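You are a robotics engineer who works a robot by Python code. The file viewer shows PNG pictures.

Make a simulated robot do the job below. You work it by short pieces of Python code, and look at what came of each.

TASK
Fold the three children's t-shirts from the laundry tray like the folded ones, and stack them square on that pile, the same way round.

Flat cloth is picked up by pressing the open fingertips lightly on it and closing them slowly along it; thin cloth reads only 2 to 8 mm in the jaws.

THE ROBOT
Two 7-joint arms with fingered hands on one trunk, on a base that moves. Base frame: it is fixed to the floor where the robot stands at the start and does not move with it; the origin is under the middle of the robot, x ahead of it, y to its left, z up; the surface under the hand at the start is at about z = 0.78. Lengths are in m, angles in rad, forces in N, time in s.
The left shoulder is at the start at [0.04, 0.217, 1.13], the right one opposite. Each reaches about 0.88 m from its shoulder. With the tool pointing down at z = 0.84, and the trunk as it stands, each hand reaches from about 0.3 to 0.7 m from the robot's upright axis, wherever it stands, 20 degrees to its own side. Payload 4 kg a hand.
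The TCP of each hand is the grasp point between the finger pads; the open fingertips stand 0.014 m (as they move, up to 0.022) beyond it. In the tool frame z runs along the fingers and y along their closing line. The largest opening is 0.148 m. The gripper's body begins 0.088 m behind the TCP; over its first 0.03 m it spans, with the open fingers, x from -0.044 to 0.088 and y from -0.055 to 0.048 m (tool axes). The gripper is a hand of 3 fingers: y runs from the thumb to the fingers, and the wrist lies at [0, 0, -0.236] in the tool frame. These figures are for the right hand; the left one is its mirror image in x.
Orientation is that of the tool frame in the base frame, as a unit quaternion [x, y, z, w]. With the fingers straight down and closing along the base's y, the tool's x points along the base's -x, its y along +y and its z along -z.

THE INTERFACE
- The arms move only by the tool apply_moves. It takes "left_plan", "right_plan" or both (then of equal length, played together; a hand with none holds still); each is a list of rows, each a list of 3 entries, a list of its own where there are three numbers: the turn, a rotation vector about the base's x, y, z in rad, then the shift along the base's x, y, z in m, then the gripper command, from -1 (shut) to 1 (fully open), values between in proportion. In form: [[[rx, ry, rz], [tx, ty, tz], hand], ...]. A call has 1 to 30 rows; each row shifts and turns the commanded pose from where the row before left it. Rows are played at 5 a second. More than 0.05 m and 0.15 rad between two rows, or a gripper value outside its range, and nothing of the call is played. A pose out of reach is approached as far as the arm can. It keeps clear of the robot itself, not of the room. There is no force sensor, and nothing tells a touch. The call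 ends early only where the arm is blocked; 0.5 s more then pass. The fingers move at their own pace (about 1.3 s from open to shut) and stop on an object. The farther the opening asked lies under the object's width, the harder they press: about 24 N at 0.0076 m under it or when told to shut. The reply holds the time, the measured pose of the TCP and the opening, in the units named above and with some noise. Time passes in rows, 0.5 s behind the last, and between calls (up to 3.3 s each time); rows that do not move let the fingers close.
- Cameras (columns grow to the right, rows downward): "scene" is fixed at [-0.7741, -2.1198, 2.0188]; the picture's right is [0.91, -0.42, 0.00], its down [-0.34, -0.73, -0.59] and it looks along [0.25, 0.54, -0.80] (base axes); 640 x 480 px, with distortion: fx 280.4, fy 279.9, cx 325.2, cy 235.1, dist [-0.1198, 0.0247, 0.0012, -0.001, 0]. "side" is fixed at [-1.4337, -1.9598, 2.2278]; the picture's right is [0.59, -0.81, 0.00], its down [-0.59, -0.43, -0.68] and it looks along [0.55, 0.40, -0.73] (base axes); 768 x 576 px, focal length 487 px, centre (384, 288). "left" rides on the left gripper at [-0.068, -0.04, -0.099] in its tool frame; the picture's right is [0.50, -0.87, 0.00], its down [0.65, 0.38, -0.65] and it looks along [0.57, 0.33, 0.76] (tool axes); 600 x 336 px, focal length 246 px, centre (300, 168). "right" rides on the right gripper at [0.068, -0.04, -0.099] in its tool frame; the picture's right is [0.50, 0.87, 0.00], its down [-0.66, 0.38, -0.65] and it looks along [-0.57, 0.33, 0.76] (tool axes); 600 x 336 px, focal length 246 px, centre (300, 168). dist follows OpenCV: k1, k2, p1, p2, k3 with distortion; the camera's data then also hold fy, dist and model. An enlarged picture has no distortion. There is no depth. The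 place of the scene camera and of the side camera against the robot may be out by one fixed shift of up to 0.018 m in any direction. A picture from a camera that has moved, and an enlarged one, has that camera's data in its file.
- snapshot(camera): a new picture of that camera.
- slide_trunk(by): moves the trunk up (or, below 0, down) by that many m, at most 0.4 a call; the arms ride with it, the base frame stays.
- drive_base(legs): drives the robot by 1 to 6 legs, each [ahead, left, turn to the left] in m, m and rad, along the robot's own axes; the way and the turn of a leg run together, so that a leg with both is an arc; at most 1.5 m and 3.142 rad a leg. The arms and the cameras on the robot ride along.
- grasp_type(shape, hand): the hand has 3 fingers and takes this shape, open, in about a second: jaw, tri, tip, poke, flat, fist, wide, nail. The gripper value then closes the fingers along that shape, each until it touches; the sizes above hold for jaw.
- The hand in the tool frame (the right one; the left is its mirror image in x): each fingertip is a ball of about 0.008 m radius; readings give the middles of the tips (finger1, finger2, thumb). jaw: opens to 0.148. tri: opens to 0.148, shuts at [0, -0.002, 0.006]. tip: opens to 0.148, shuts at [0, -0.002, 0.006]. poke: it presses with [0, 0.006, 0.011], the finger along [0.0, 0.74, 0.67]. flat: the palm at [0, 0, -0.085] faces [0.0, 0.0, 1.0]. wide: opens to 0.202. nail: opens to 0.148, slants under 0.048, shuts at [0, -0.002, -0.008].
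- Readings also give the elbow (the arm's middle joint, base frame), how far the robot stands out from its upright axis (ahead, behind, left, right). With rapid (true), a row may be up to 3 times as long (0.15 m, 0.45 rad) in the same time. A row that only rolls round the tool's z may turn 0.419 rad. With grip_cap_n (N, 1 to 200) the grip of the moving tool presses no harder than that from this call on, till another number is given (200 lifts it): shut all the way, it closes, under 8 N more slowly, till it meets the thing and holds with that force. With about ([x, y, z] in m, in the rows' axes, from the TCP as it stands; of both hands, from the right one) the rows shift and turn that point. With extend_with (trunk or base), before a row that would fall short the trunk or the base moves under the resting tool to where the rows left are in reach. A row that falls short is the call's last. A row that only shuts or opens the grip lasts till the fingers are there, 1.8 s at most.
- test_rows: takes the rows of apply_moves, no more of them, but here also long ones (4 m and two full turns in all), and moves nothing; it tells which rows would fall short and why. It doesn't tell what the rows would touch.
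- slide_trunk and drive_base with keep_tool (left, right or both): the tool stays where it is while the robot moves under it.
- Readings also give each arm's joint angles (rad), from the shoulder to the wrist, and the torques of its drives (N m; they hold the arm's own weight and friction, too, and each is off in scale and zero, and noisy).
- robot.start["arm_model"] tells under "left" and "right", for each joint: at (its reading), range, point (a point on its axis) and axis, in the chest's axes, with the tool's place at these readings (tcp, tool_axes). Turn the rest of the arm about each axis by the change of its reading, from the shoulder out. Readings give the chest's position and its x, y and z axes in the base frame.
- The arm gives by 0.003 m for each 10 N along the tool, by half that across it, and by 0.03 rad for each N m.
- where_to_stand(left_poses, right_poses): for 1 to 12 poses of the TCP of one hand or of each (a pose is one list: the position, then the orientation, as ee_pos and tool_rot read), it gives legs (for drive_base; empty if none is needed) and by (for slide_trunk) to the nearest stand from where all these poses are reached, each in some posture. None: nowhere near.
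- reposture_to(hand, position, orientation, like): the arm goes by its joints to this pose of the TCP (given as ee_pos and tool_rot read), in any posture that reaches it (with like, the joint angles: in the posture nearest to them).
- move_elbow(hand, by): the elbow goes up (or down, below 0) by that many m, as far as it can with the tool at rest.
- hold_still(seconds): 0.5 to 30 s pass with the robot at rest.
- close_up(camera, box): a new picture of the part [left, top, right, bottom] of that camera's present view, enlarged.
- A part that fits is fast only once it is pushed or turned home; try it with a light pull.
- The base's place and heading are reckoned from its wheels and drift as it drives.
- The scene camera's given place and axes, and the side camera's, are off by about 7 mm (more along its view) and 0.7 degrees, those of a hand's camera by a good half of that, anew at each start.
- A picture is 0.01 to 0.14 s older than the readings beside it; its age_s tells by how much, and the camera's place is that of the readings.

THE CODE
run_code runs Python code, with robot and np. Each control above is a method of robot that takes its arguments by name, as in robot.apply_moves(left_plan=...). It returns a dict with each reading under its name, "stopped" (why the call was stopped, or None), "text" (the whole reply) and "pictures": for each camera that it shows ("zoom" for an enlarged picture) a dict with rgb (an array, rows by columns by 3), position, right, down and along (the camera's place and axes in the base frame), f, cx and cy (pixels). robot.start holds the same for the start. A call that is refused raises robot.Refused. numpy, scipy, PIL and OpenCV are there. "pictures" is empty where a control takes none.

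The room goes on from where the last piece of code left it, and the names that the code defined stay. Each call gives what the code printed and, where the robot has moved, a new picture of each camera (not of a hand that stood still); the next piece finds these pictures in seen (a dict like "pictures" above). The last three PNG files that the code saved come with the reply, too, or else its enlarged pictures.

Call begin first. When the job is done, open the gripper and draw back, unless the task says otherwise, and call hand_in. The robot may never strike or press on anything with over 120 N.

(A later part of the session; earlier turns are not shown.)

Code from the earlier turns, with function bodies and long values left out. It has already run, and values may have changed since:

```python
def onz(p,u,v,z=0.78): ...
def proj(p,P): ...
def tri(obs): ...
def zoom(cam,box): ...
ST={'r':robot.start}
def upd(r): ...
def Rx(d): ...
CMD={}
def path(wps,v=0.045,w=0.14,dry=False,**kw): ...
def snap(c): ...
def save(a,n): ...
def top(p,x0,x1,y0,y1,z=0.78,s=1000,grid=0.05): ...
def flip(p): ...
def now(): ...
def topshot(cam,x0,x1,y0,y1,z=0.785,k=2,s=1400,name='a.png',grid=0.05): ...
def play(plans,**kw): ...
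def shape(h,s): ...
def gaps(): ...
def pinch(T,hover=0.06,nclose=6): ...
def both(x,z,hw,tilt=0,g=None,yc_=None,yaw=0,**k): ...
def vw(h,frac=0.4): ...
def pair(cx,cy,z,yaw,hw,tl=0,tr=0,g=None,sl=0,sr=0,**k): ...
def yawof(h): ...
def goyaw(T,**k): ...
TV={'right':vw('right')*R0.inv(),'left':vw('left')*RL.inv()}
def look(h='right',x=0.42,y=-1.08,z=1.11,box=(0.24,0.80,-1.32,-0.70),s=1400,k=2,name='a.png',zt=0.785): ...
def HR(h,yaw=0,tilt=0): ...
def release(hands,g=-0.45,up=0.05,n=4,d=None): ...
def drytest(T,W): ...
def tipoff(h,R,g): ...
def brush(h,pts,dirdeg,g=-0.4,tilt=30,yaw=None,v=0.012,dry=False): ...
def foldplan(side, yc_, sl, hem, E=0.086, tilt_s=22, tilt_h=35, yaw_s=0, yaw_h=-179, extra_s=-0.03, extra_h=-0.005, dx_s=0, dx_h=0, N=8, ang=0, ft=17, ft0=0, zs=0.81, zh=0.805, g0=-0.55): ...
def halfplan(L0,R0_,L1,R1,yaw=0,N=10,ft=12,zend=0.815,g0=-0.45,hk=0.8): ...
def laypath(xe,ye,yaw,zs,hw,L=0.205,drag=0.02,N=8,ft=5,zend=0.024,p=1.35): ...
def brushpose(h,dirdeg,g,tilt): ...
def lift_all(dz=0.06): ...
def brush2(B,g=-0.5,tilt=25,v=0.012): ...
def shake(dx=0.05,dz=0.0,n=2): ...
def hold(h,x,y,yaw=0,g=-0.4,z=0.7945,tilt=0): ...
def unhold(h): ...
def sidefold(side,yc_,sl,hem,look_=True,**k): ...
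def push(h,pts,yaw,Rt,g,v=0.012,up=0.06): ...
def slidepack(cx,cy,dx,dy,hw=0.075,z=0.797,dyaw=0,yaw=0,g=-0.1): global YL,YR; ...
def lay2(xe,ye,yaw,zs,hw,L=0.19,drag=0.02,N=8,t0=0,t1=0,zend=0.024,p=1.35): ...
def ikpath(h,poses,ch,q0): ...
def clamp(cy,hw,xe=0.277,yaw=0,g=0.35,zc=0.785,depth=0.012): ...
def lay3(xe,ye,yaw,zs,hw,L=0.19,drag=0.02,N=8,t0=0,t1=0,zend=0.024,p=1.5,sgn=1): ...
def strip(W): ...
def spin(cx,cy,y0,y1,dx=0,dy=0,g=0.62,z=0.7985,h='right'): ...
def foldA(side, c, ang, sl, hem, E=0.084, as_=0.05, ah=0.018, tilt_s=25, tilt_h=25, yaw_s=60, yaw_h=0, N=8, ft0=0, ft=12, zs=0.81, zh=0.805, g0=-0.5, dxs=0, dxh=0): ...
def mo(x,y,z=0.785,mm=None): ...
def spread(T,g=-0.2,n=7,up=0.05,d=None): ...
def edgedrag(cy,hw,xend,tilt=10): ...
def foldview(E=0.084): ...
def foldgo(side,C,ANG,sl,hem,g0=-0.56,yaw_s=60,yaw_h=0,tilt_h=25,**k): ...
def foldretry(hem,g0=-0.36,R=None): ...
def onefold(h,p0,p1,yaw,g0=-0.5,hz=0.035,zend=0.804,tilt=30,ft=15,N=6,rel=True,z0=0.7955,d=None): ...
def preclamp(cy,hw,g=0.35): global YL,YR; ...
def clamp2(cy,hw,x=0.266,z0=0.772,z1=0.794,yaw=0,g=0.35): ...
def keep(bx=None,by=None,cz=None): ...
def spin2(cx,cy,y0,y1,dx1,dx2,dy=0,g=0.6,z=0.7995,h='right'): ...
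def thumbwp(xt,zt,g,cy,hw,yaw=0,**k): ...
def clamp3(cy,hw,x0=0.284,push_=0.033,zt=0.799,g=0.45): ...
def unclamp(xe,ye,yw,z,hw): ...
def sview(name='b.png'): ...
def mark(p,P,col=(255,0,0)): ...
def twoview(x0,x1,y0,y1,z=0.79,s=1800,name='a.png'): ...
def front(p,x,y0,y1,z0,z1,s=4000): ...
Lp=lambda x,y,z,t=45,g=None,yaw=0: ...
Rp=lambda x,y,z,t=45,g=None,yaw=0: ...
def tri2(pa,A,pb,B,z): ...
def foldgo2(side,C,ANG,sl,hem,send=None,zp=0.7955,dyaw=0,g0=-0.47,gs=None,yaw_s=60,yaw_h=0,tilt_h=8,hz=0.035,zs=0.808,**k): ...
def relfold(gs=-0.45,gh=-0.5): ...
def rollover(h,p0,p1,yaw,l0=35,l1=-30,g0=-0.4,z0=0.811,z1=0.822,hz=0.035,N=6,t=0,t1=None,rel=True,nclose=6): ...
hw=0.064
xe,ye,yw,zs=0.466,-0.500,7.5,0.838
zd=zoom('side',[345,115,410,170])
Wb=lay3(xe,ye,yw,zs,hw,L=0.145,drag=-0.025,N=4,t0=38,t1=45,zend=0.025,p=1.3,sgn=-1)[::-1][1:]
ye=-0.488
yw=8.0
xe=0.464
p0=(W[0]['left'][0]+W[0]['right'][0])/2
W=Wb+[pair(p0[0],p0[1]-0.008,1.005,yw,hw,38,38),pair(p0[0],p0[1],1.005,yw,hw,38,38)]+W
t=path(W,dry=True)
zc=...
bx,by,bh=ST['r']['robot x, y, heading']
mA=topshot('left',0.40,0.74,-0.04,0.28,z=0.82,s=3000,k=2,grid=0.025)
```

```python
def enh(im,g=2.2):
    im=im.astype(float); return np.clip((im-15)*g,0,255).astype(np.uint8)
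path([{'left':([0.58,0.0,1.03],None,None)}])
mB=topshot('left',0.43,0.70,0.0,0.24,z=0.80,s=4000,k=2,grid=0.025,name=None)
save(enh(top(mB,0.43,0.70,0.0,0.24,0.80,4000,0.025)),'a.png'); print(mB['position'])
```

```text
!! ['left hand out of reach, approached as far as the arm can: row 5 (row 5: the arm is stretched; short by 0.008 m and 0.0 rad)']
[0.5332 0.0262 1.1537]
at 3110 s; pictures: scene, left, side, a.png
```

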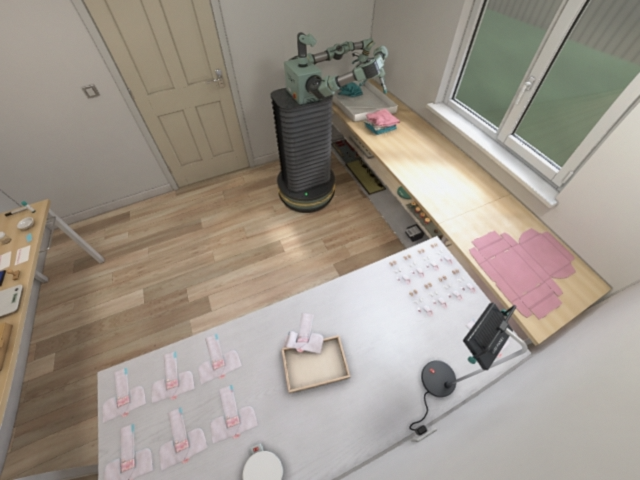

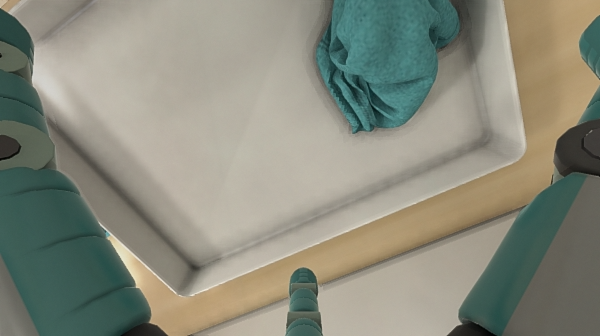

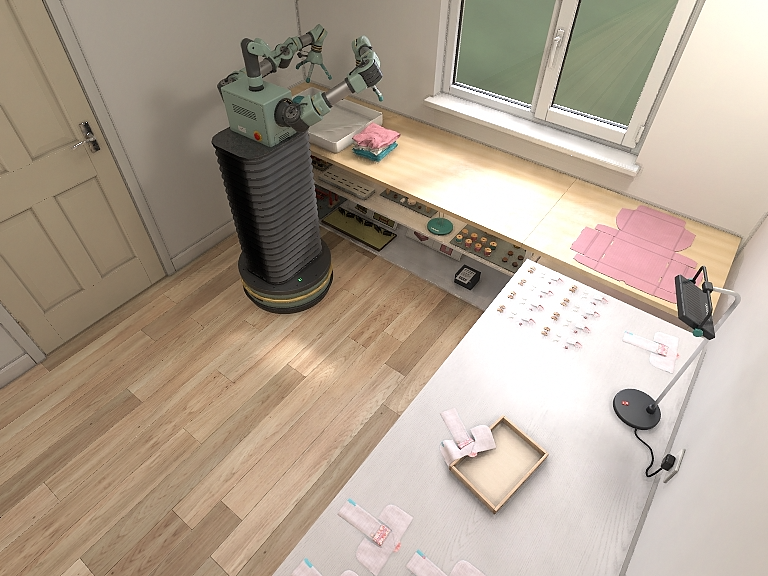

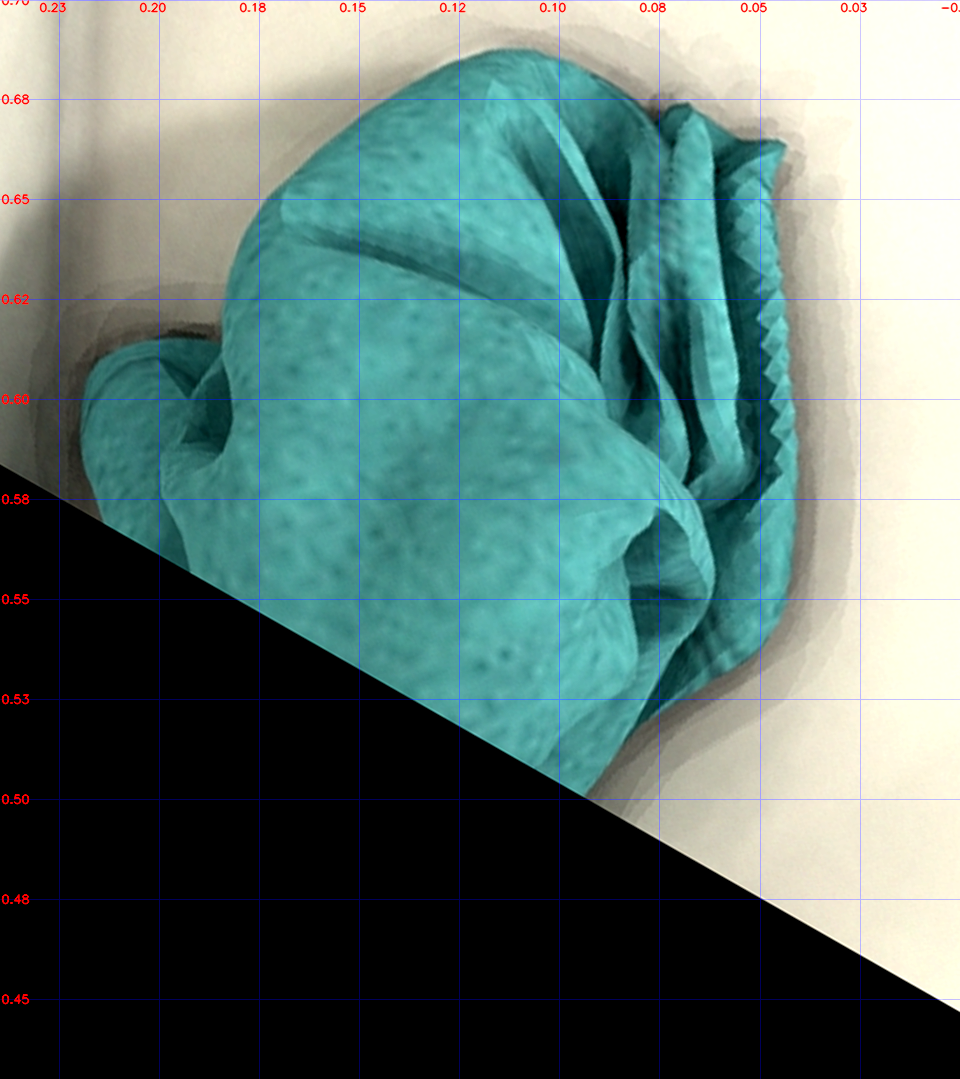

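```python
path([{'left':([0.42,0.10,1.0],None,None)}])
mB=topshot('left',0.43,0.60,0.06,0.25,z=0.795,s=5000,k=2,grid=0.025,name=None)
save(enh(top(mB,0.43,0.60,0.06,0.25,0.795,5000,0.025)),'a.png'); print(mB['position'])
```

```text
[0.375  0.1224 1.1157]
at 3112 s; pictures: scene, left, side, a.png
```

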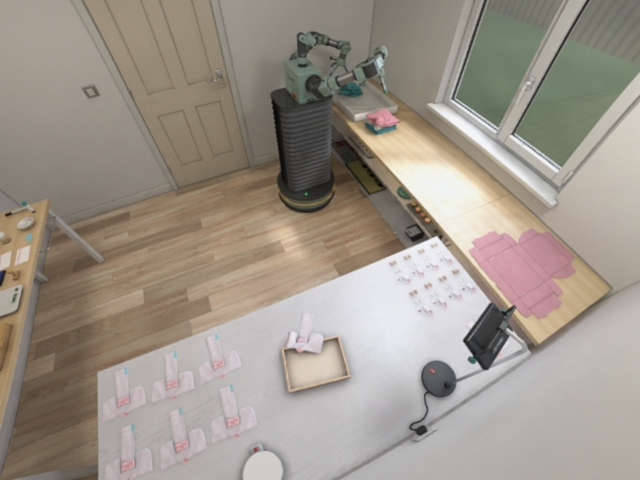

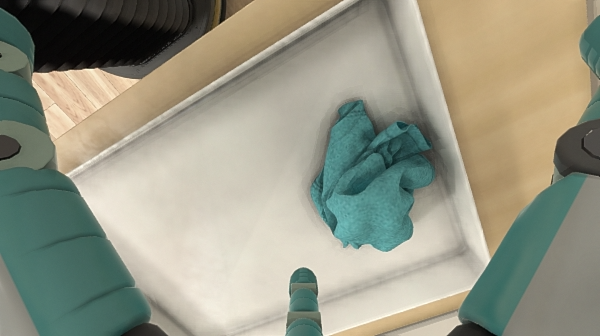

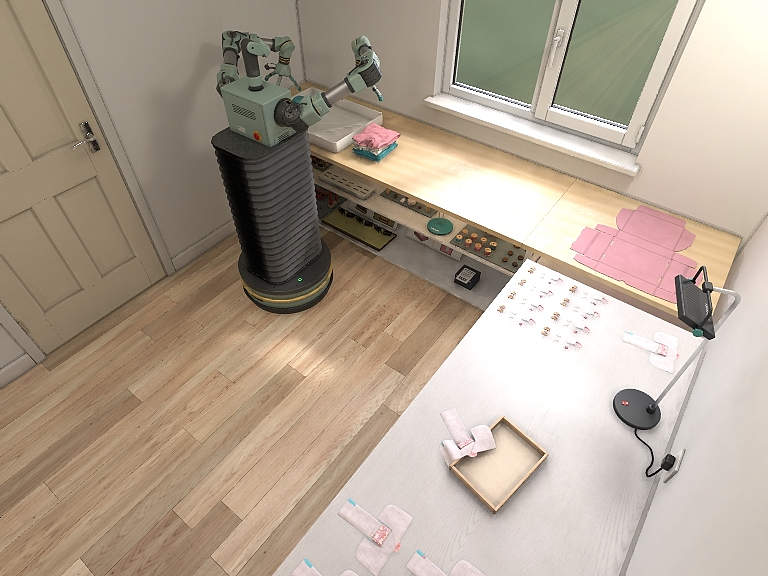

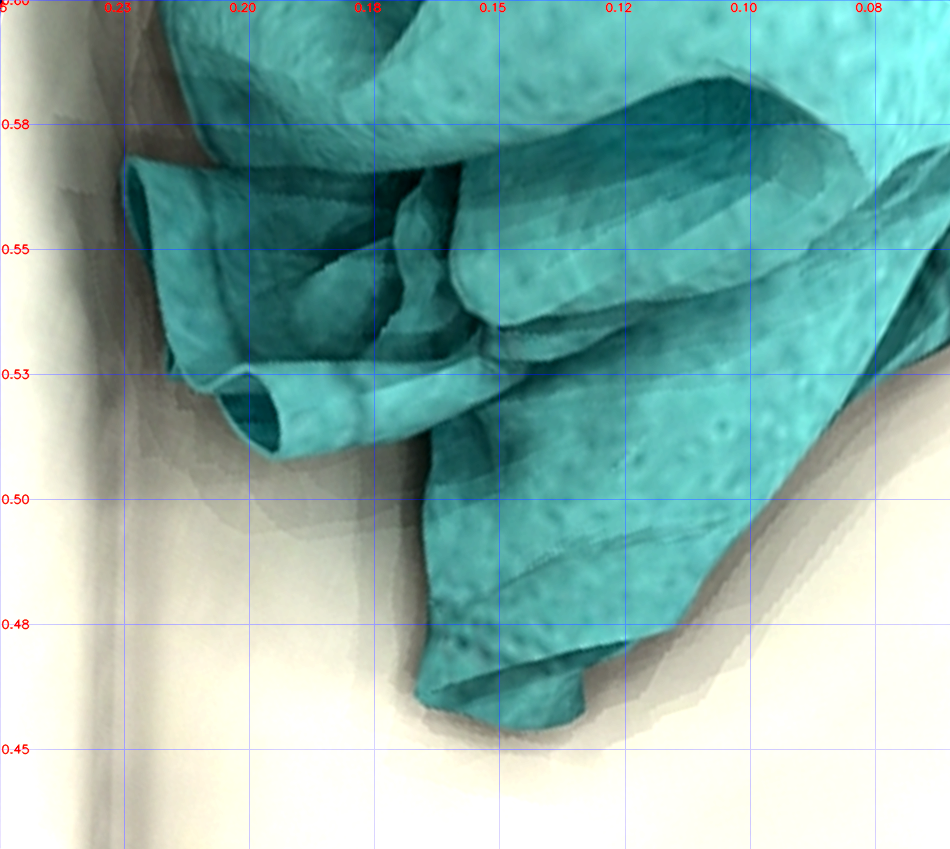

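```python
shape('left','jaw'); shape('right','jaw')
goyaw({'left':([0.483,0.142,0.93],0,None,-0.4),'right':([0.40,-0.62,1.12],0,None,1)})
path([{'left':([0.483,0.142,0.825],None,None),'v':0.035},{'left':([0.483,0.142,0.805],None,None),'n':2},{'left':(None,None,-1),'n':6},{'left':(None,None,-1),'n':1}]); print(ST['r']['left_ee_pos'],gaps())
path([{'left':([0.485,0.13,0.88],None,None),'v':0.04}]); print(gaps())
if gaps()[0]>0.003:
    W=[{'left':([0.50,0.06,1.10],None,None)},{'left':([0.46,0.02,1.27],None,None)}]
    t=path(W,dry=True); print(t[:200])
    if 'short' not in t:
        path(W); upd(robot.slide_trunk(by=0.11)); CMD.clear(); print(ST['r']['left_ee_pos'],gaps())
save(zoom('side',[270,0,400,160]),'b.png'); print(now())
```

```text
[0.4809, 0.1411, 0.801] (0.0172, 0.148)
(0.0171, 0.148)
every row is in reach
left fingertips at the last pose, as now bent (base frame): [[0.45, 0.016, 1.266], [0.465, 0.018, 1.266], [0.457, 0.03, 1.264]]
[0.4578, 0.0199, 1.3778] (0.0168, 0.148)
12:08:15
at 3129 s; pictures: scene, right, left, side, b.png
```

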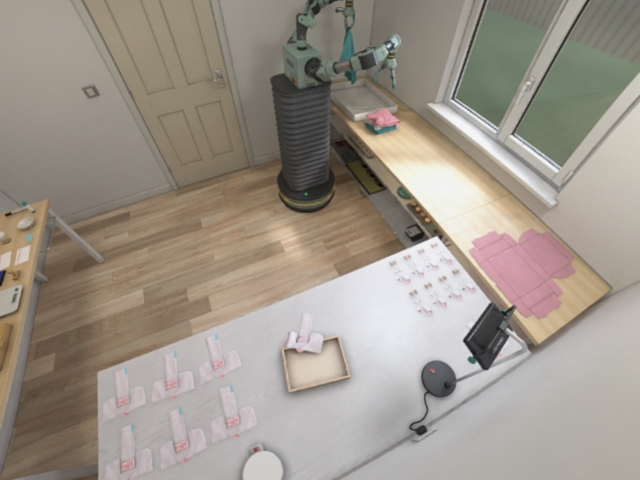

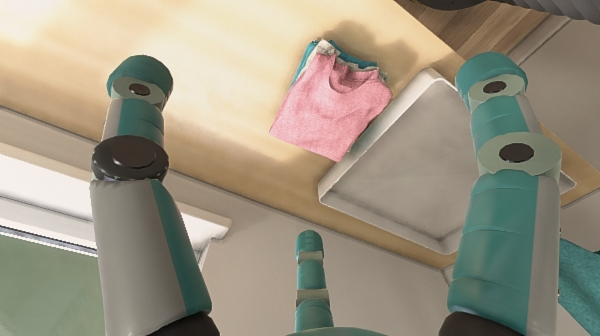

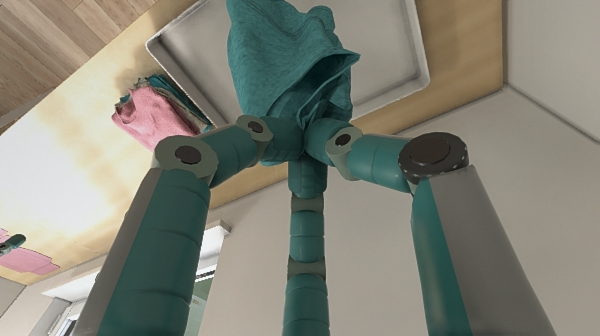

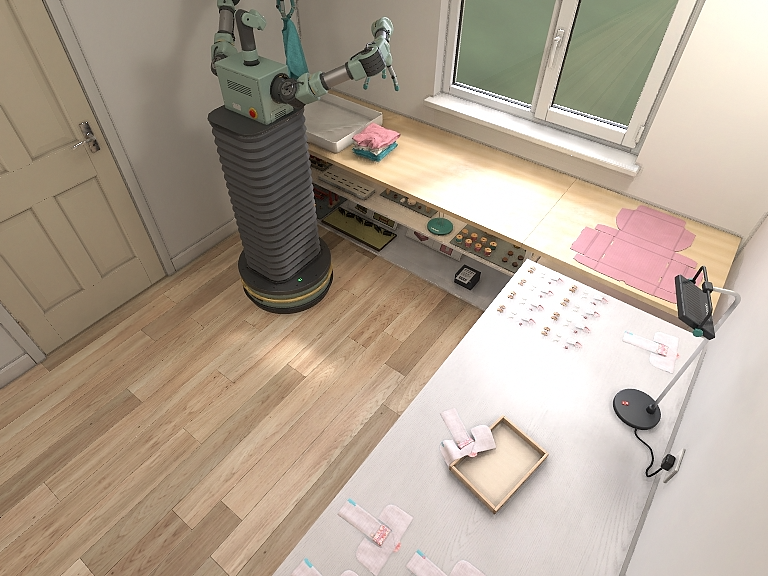

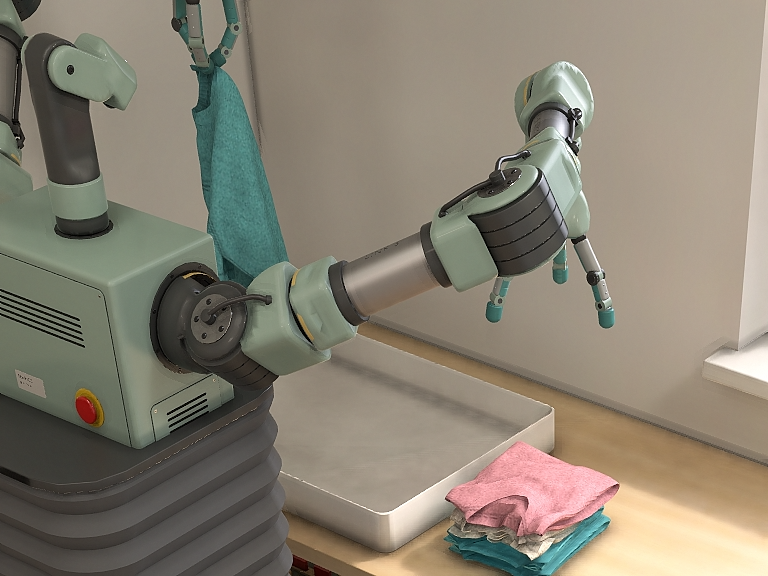

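```python
zc=zoom('scene',[315,0,395,100]); save(zc,'c.png')
for z in (0.88,0.92,0.96,1.0): print(z,proj(snap('scene') if False else zc,[[0.46,0.02,z]]))
save(enh(zoom('left',[210,0,400,150])['rgb'],1.8),'a.png')
```

```text
0.88 [[285.9982 423.9622]]
0.92 [[287.3431 404.2696]]
0.96 [[288.7253 384.0294]]
1.0 [[290.1465 363.2187]]
at 3129 s; pictures: c.png, a.png
```

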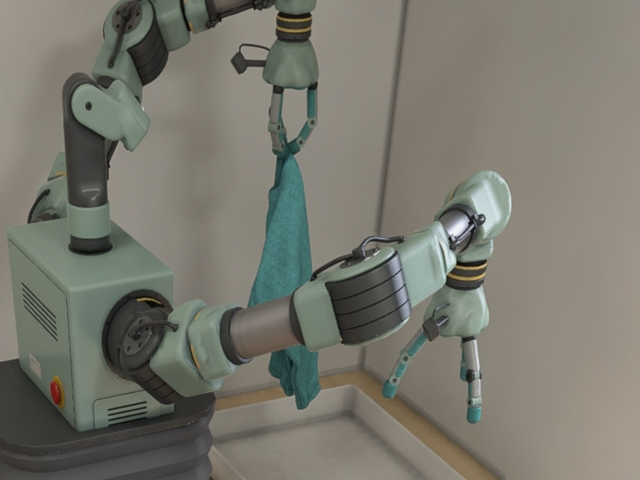

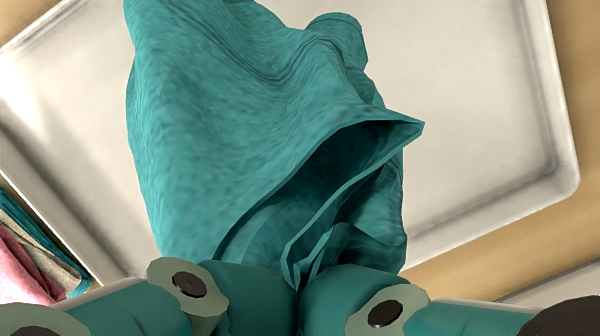

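```python
upd(robot.slide_trunk(by=0.035)); CMD.clear()
bx,by,bh=ST['r']['robot x, y, heading']
upd(robot.drive_base(legs=[[-0.03-bx,-1.04-by,-bh]])); CMD.clear(); print(ST['r']['robot x, y, heading'],ST['r']['left_ee_pos'],ST['r']['right_ee_pos'],gaps())
upd(robot.slide_trunk(by=float(1.20-ST['r']['chest position'][2]))); CMD.clear()
goyaw({'right':([0.50,-1.10,1.22],30,Rx(30),1)})
save(enh(zoom('right',[150,0,480,300])['rgb'],1.5),'a.png'); save(zoom('side',[390,60,490,170]),'b.png'); save(zoom('scene',[375,75,450,160]),'c.png'); print(now())
```

```text
[-0.0385, -1.0465, -0.004] [0.4793, -0.7867, 1.4137] [0.4193, -1.4277, 1.2654] (0.0168, 0.148)
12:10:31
at 3142 s; pictures: scene, right, left, side, a.png, b.png, c.png
```

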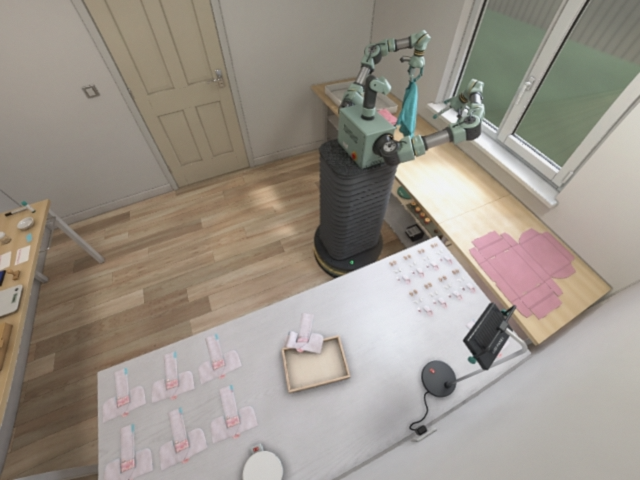

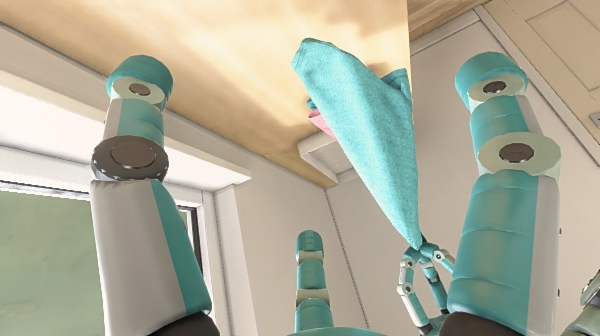

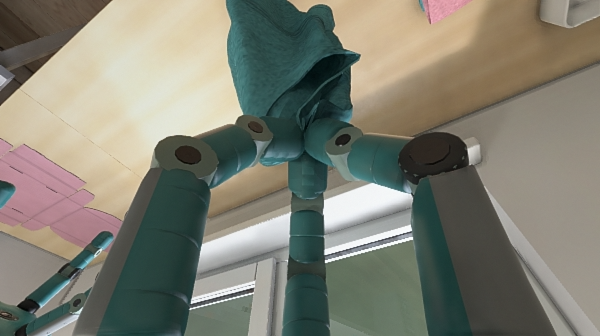

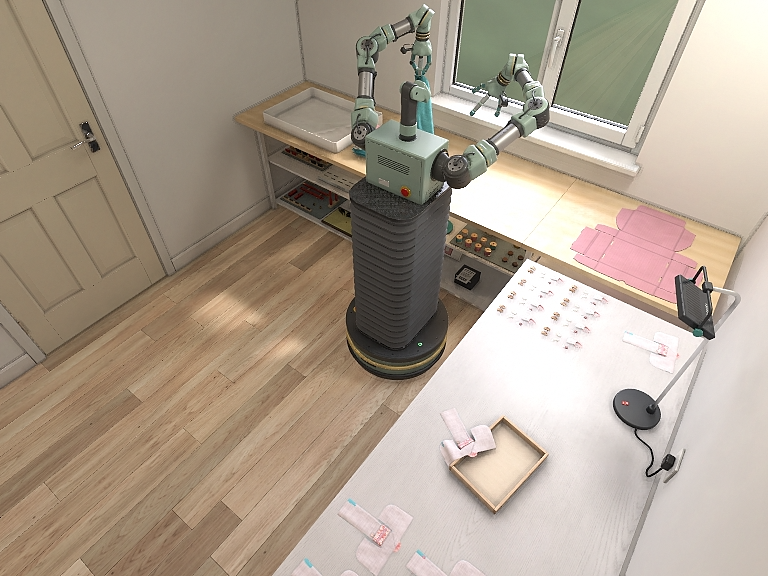

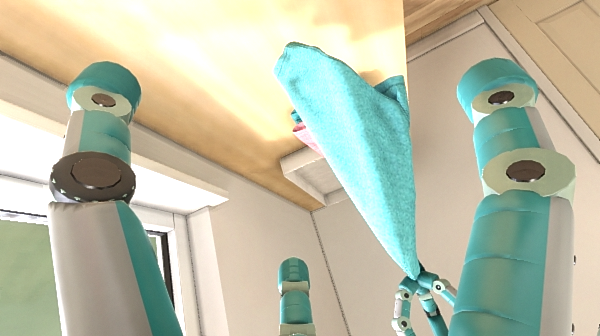

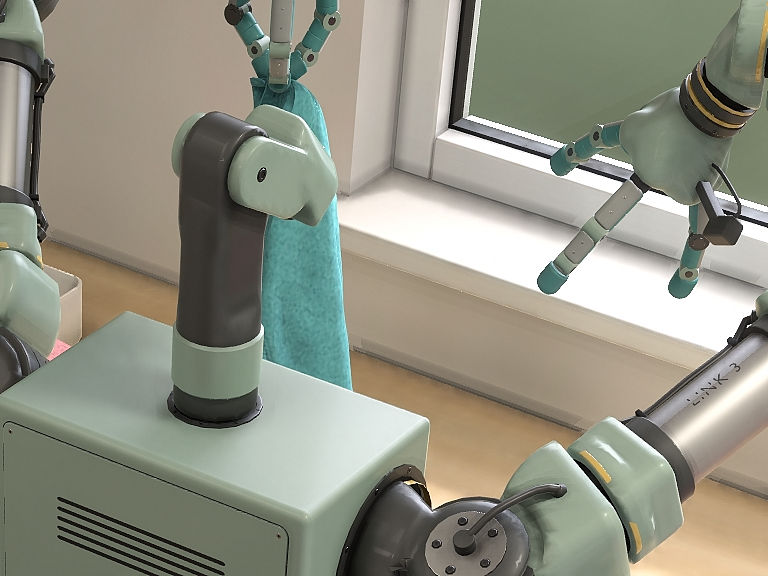

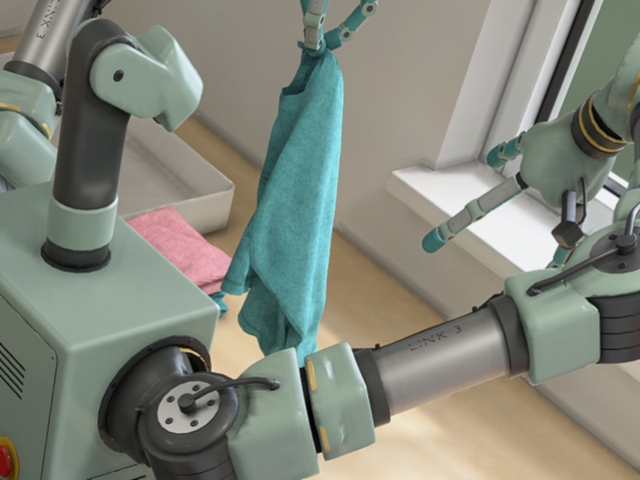

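```python
goyaw({'right':([0.42,-1.48,1.08],0,None,1)})
W=[{'left':([0.50,-0.78,1.24],None,None)},{'left':([0.50,-0.84,1.14],None,None)},{'left':([0.50,-1.0,0.95],HR('left',-10),None)},{'left':([0.49,-1.13,0.85],None,None)},{'left':([0.48,-1.19,0.815],None,None),'v':0.03},
   {'left':(None,None,-0.2),'n':4},{'left':([0.48,-1.195,0.88],None,None),'v':0.03}]
t=path(W,dry=True); print(t[:300])
if 'short' not in t:
    path(W); path([{'left':([0.46,-0.9,1.02],None,None)}])
    m=look(x=0.42,y=-1.12,box=(0.30,0.70,-1.28,-0.70),s=2000,zt=0.80); print(now())
```

```text
every row is in reach
left fingertips at the last pose, as now bent (base frame): [[0.474, -1.198, 0.878], [0.488, -1.197, 0.878], [0.483, -1.186, 0.877]]
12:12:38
at 3159 s; pictures: scene, right, left, side, a.png
```

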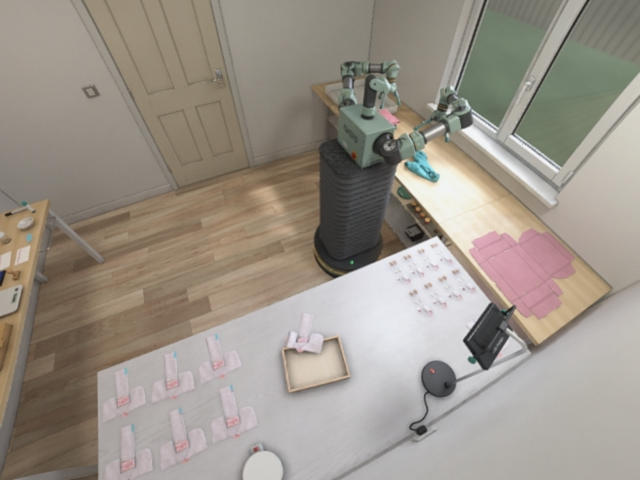

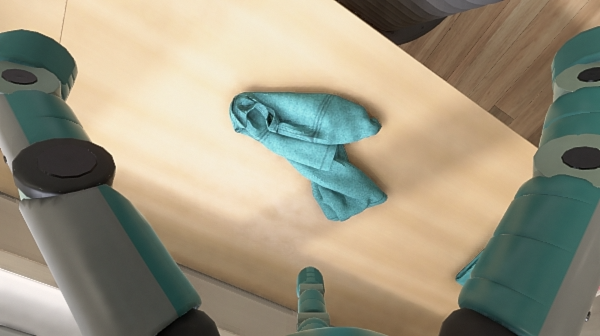

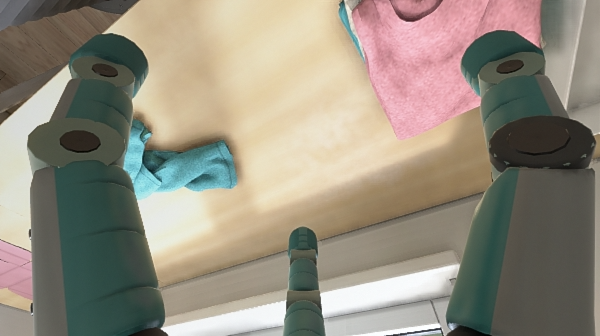

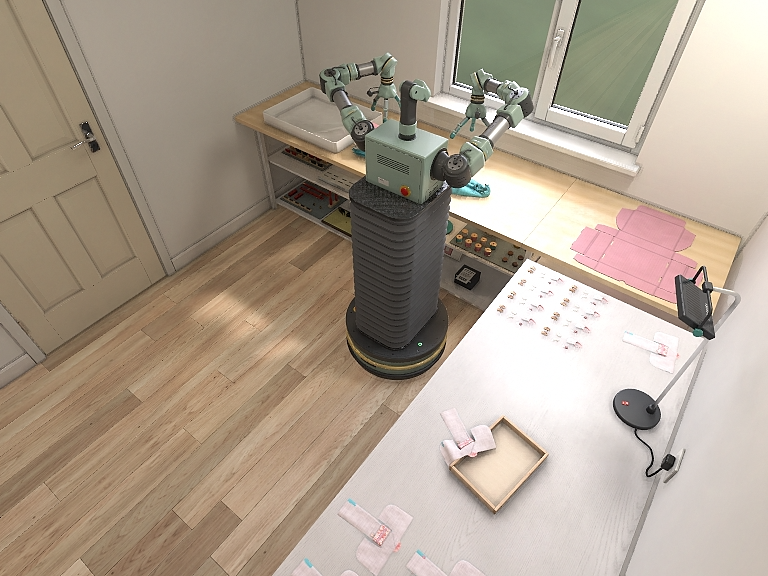

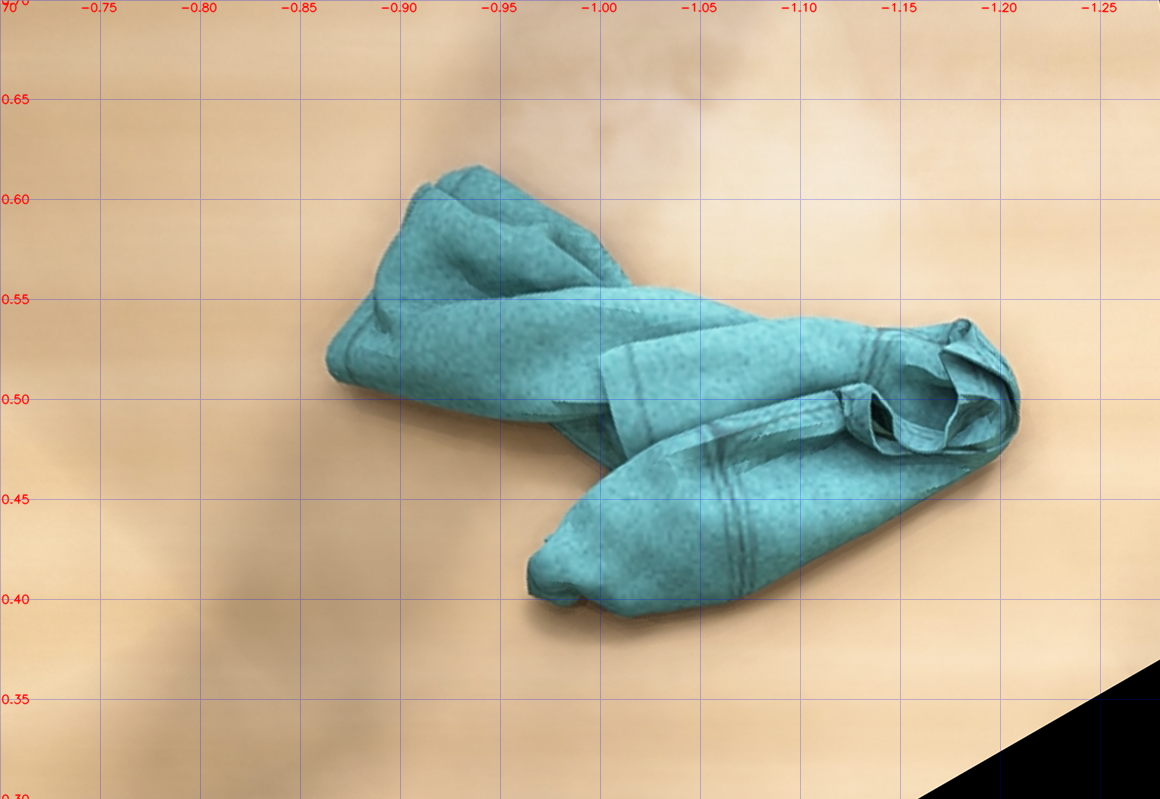

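```python
mA=topshot('right',0.46,0.65,-1.02,-0.83,z=0.80,s=3500,k=1,grid=0.025,name=None)
goyaw({'left':([0.50,-0.80,1.0],0,TV['left'],1)}); shape('left','wide')
mB=topshot('left',0.46,0.65,-1.02,-0.83,z=0.80,s=3500,k=1,grid=0.025,name=None)
save(np.hstack([enh(top(p,0.46,0.65,-1.02,-0.83,0.80,3500,0.025),1.3) for p in (mA,mB)]),'a.png'); print(mA['position'],mB['position'])
```

```text
[ 0.3757 -1.1439  1.2234] [ 0.4596 -0.7729  1.1177]
at 3162 s; pictures: scene, left, side, a.png
```

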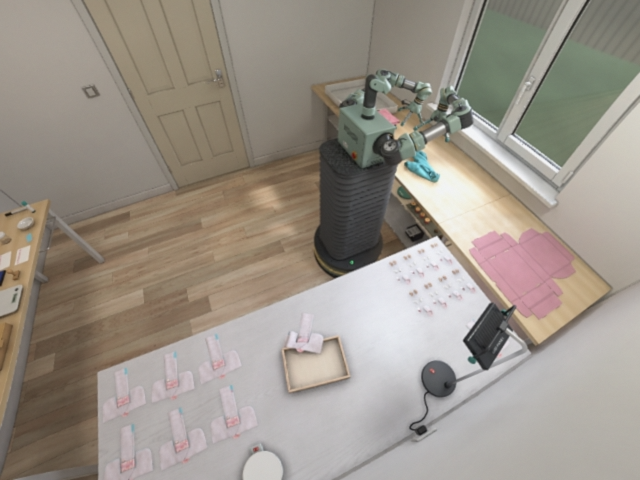

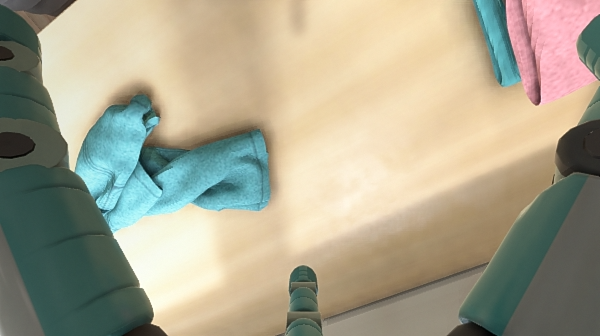

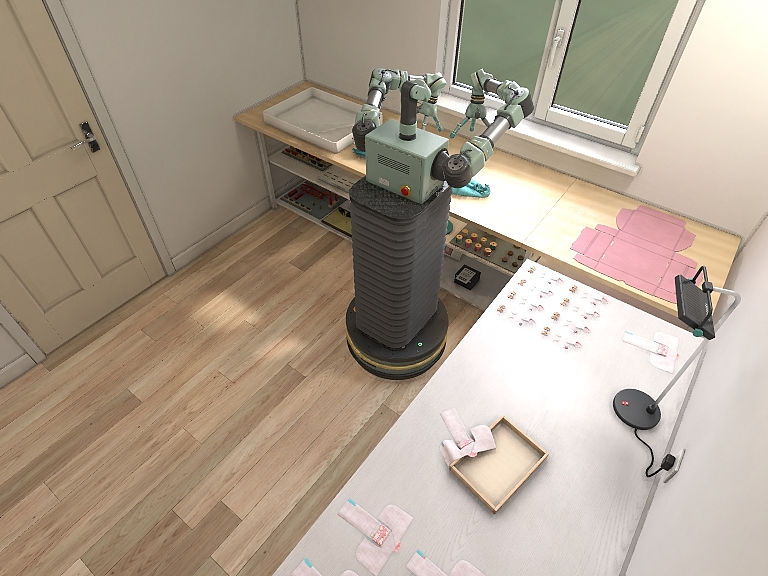

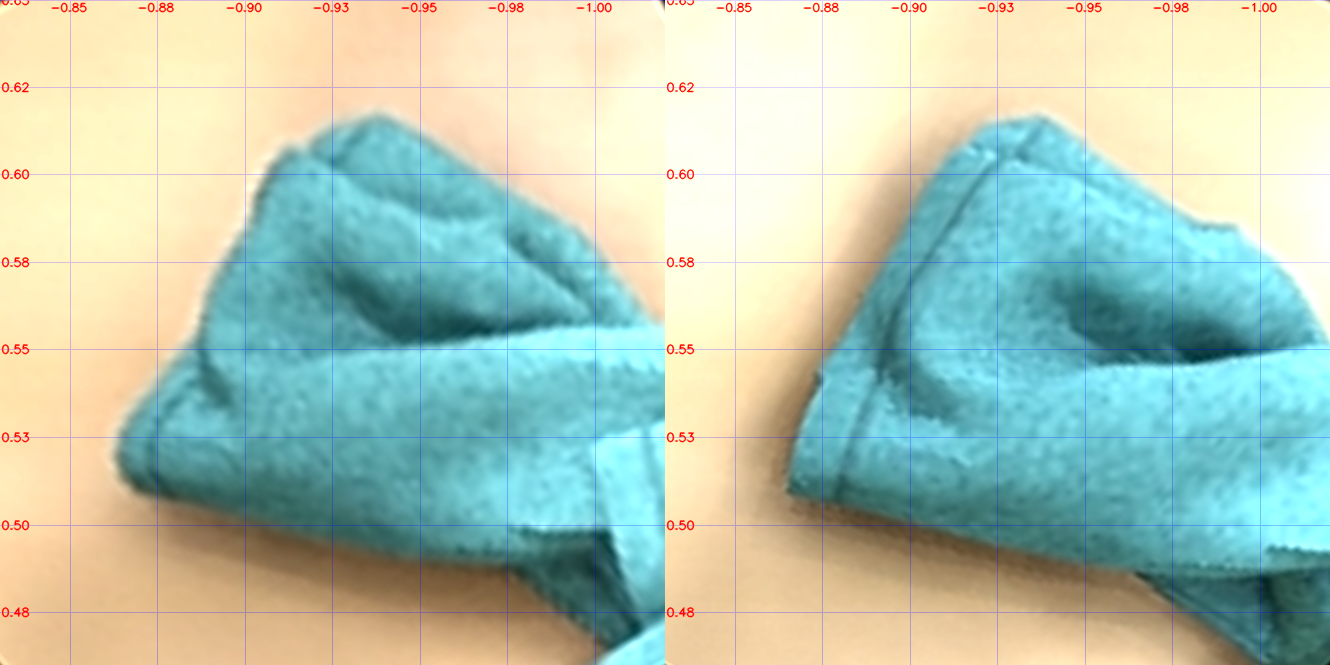

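```python
shape('right','jaw'); shape('left','jaw')
goyaw({'left':([0.42,-0.62,1.12],0,None,1),'right':([0.563,-0.915,0.90],0,None,-0.45)})
path([{'right':([0.563,-0.915,0.828],None,None),'v':0.035},{'right':([0.563,-0.915,0.807],None,None),'n':2},{'right':(None,None,-1),'n':6},{'right':(None,None,-1),'n':1},{'right':([0.56,-0.93,0.88],None,None),'v':0.04}]); print(gaps())
if gaps()[1]>0.003:
    W=[{'right':([0.52,-1.03,1.10],None,None)},{'right':([0.48,-1.08,1.30],None,None)}]
    t=path(W,dry=True); print(t[:200])
    if 'short' not in t:
        path(W)
        rows=[[[0,0,0],[0,0.04,0],-1],[[0,0,0],[0,-0.04,0],-1],[[0,0,0],[0,0,0],-1]]
        upd(robot.apply_moves(right_plan=rows,rapid=True)); print(gaps())
        goyaw({'left':([0.50,-0.80,1.22],-30,Rx(-30),1)})
save(zoom('left',[120,0,450,300])['rgb'],'a.png'); save(zoom('side',[420,70,520,190]),'b.png'); save(zoom('scene',[395,85,470,175]),'c.png'); print(now())
```

```text
!! ['right hand out of reach, approached as far as the arm can: row 9 (row 9: joint 2 at its end (1 is at the shoulder); short by 0.022 m and 0.017 rad)']
!! ['right hand out of reach, approached as far as the arm can: row 1 (row 1: joint 2 at its end (1 is at the shoulder); short by 0.019 m and 0.0 rad)']
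(0.1481, 0.0388)
every row is in reach
right fingertips at the last pose, as now bent (base frame): [[0.454, -1.069, 1.295], [0.503, -1.069, 1.294], [0.478, -1.111, 1.295]]
(0.1481, 0.0)
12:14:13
at 3175 s; pictures: scene, right, left, side, a.png, b.png, c.png
```

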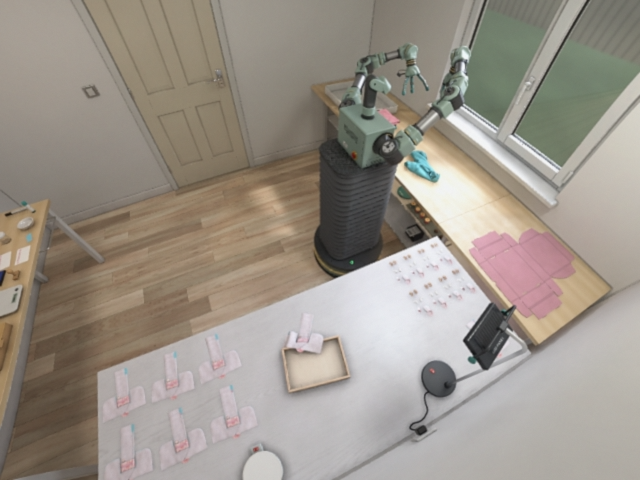

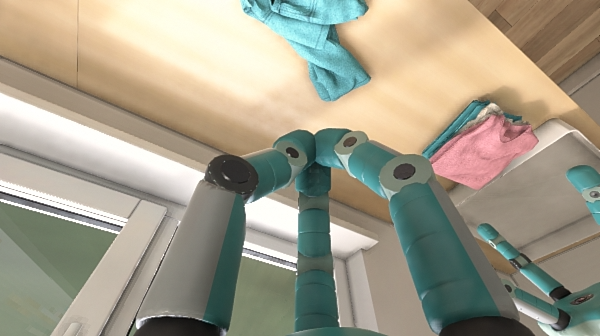

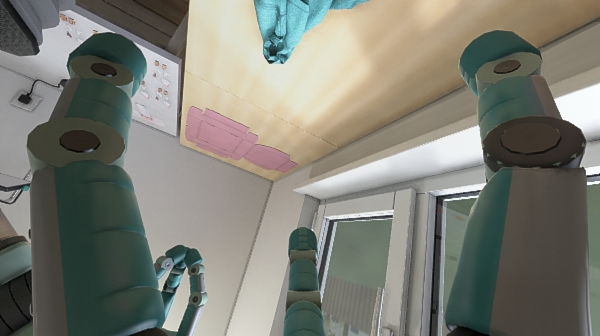

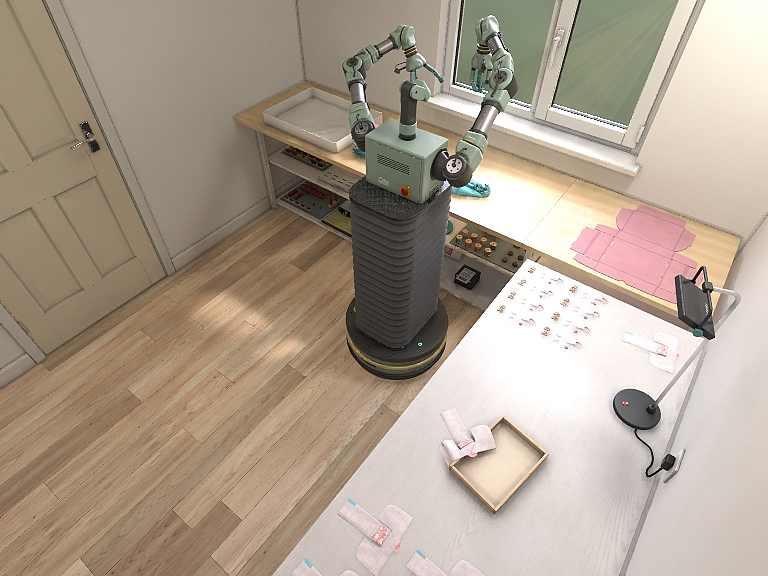

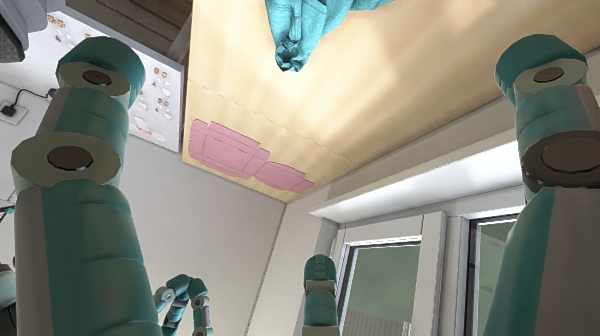

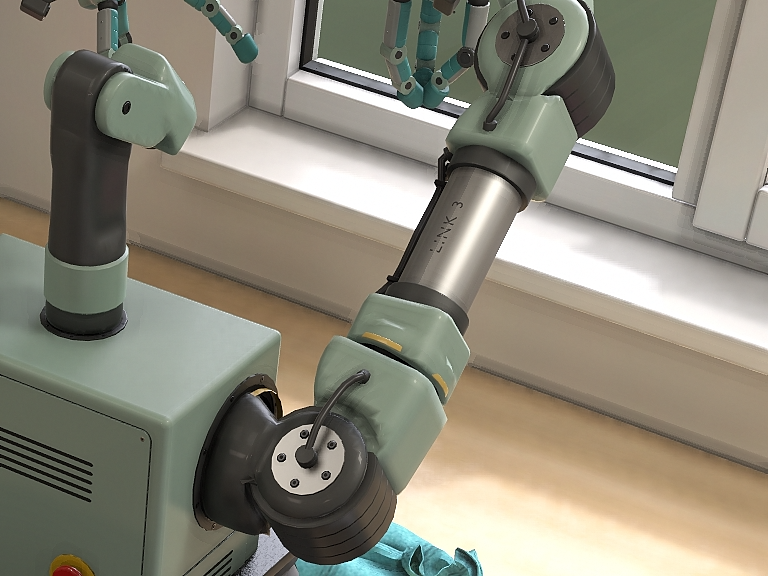

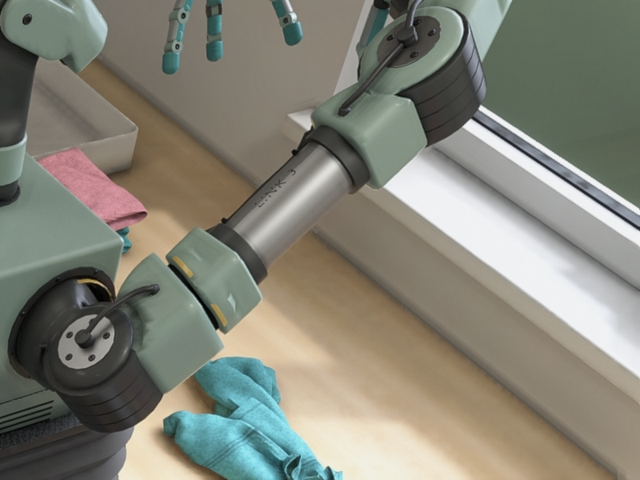

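```python
goyaw({'right':([0.45,-1.38,1.15],0,None,1),'left':([0.563,-0.915,0.92],0,None,-0.45)})
ok=path([{'left':([0.563,-0.915,0.828],None,None),'v':0.035},{'left':([0.563,-0.915,0.807],None,None),'n':2},{'left':(None,None,-1),'n':6},{'left':(None,None,-1),'n':1},{'left':([0.56,-0.92,0.88],None,None),'v':0.04}]); print(ok,gaps())
if ok and gaps()[0]>0.003:
    W=[{'left':([0.52,-0.95,1.10],None,None)},{'left':([0.48,-0.88,1.30],None,None)}]
    t=path(W,dry=True); print(t[:200])
    if 'short' not in t:
        path(W)
        rows=[[[0,0,0],[0,0.04,0],-1],[[0,0,0],[0,-0.04,0],-1],[[0,0,0],[0,0,0],-1]]
        upd(robot.apply_moves(left_plan=rows,rapid=True)); print(gaps())
        goyaw({'right':([0.52,-1.16,1.24],30,Rx(30),1)})
save(enh(zoom('right',[200,0,480,300])['rgb'],1.1),'a.png'); save(zoom('side',[400,60,500,180]),'b.png'); save(zoom('scene',[380,75,455,165]),'c.png'); print(now())
```

```text
True (0.0146, 0.1473)
every row is in reach
left fingertips at the last pose, as now bent (base frame): [[0.474, -0.886, 1.299], [0.482, -0.887, 1.299], [0.478, -0.872, 1.297]]
(0.013, 0.1473)
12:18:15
at 3193 s; pictures: scene, right, left, side, a.png, b.png, c.png
```

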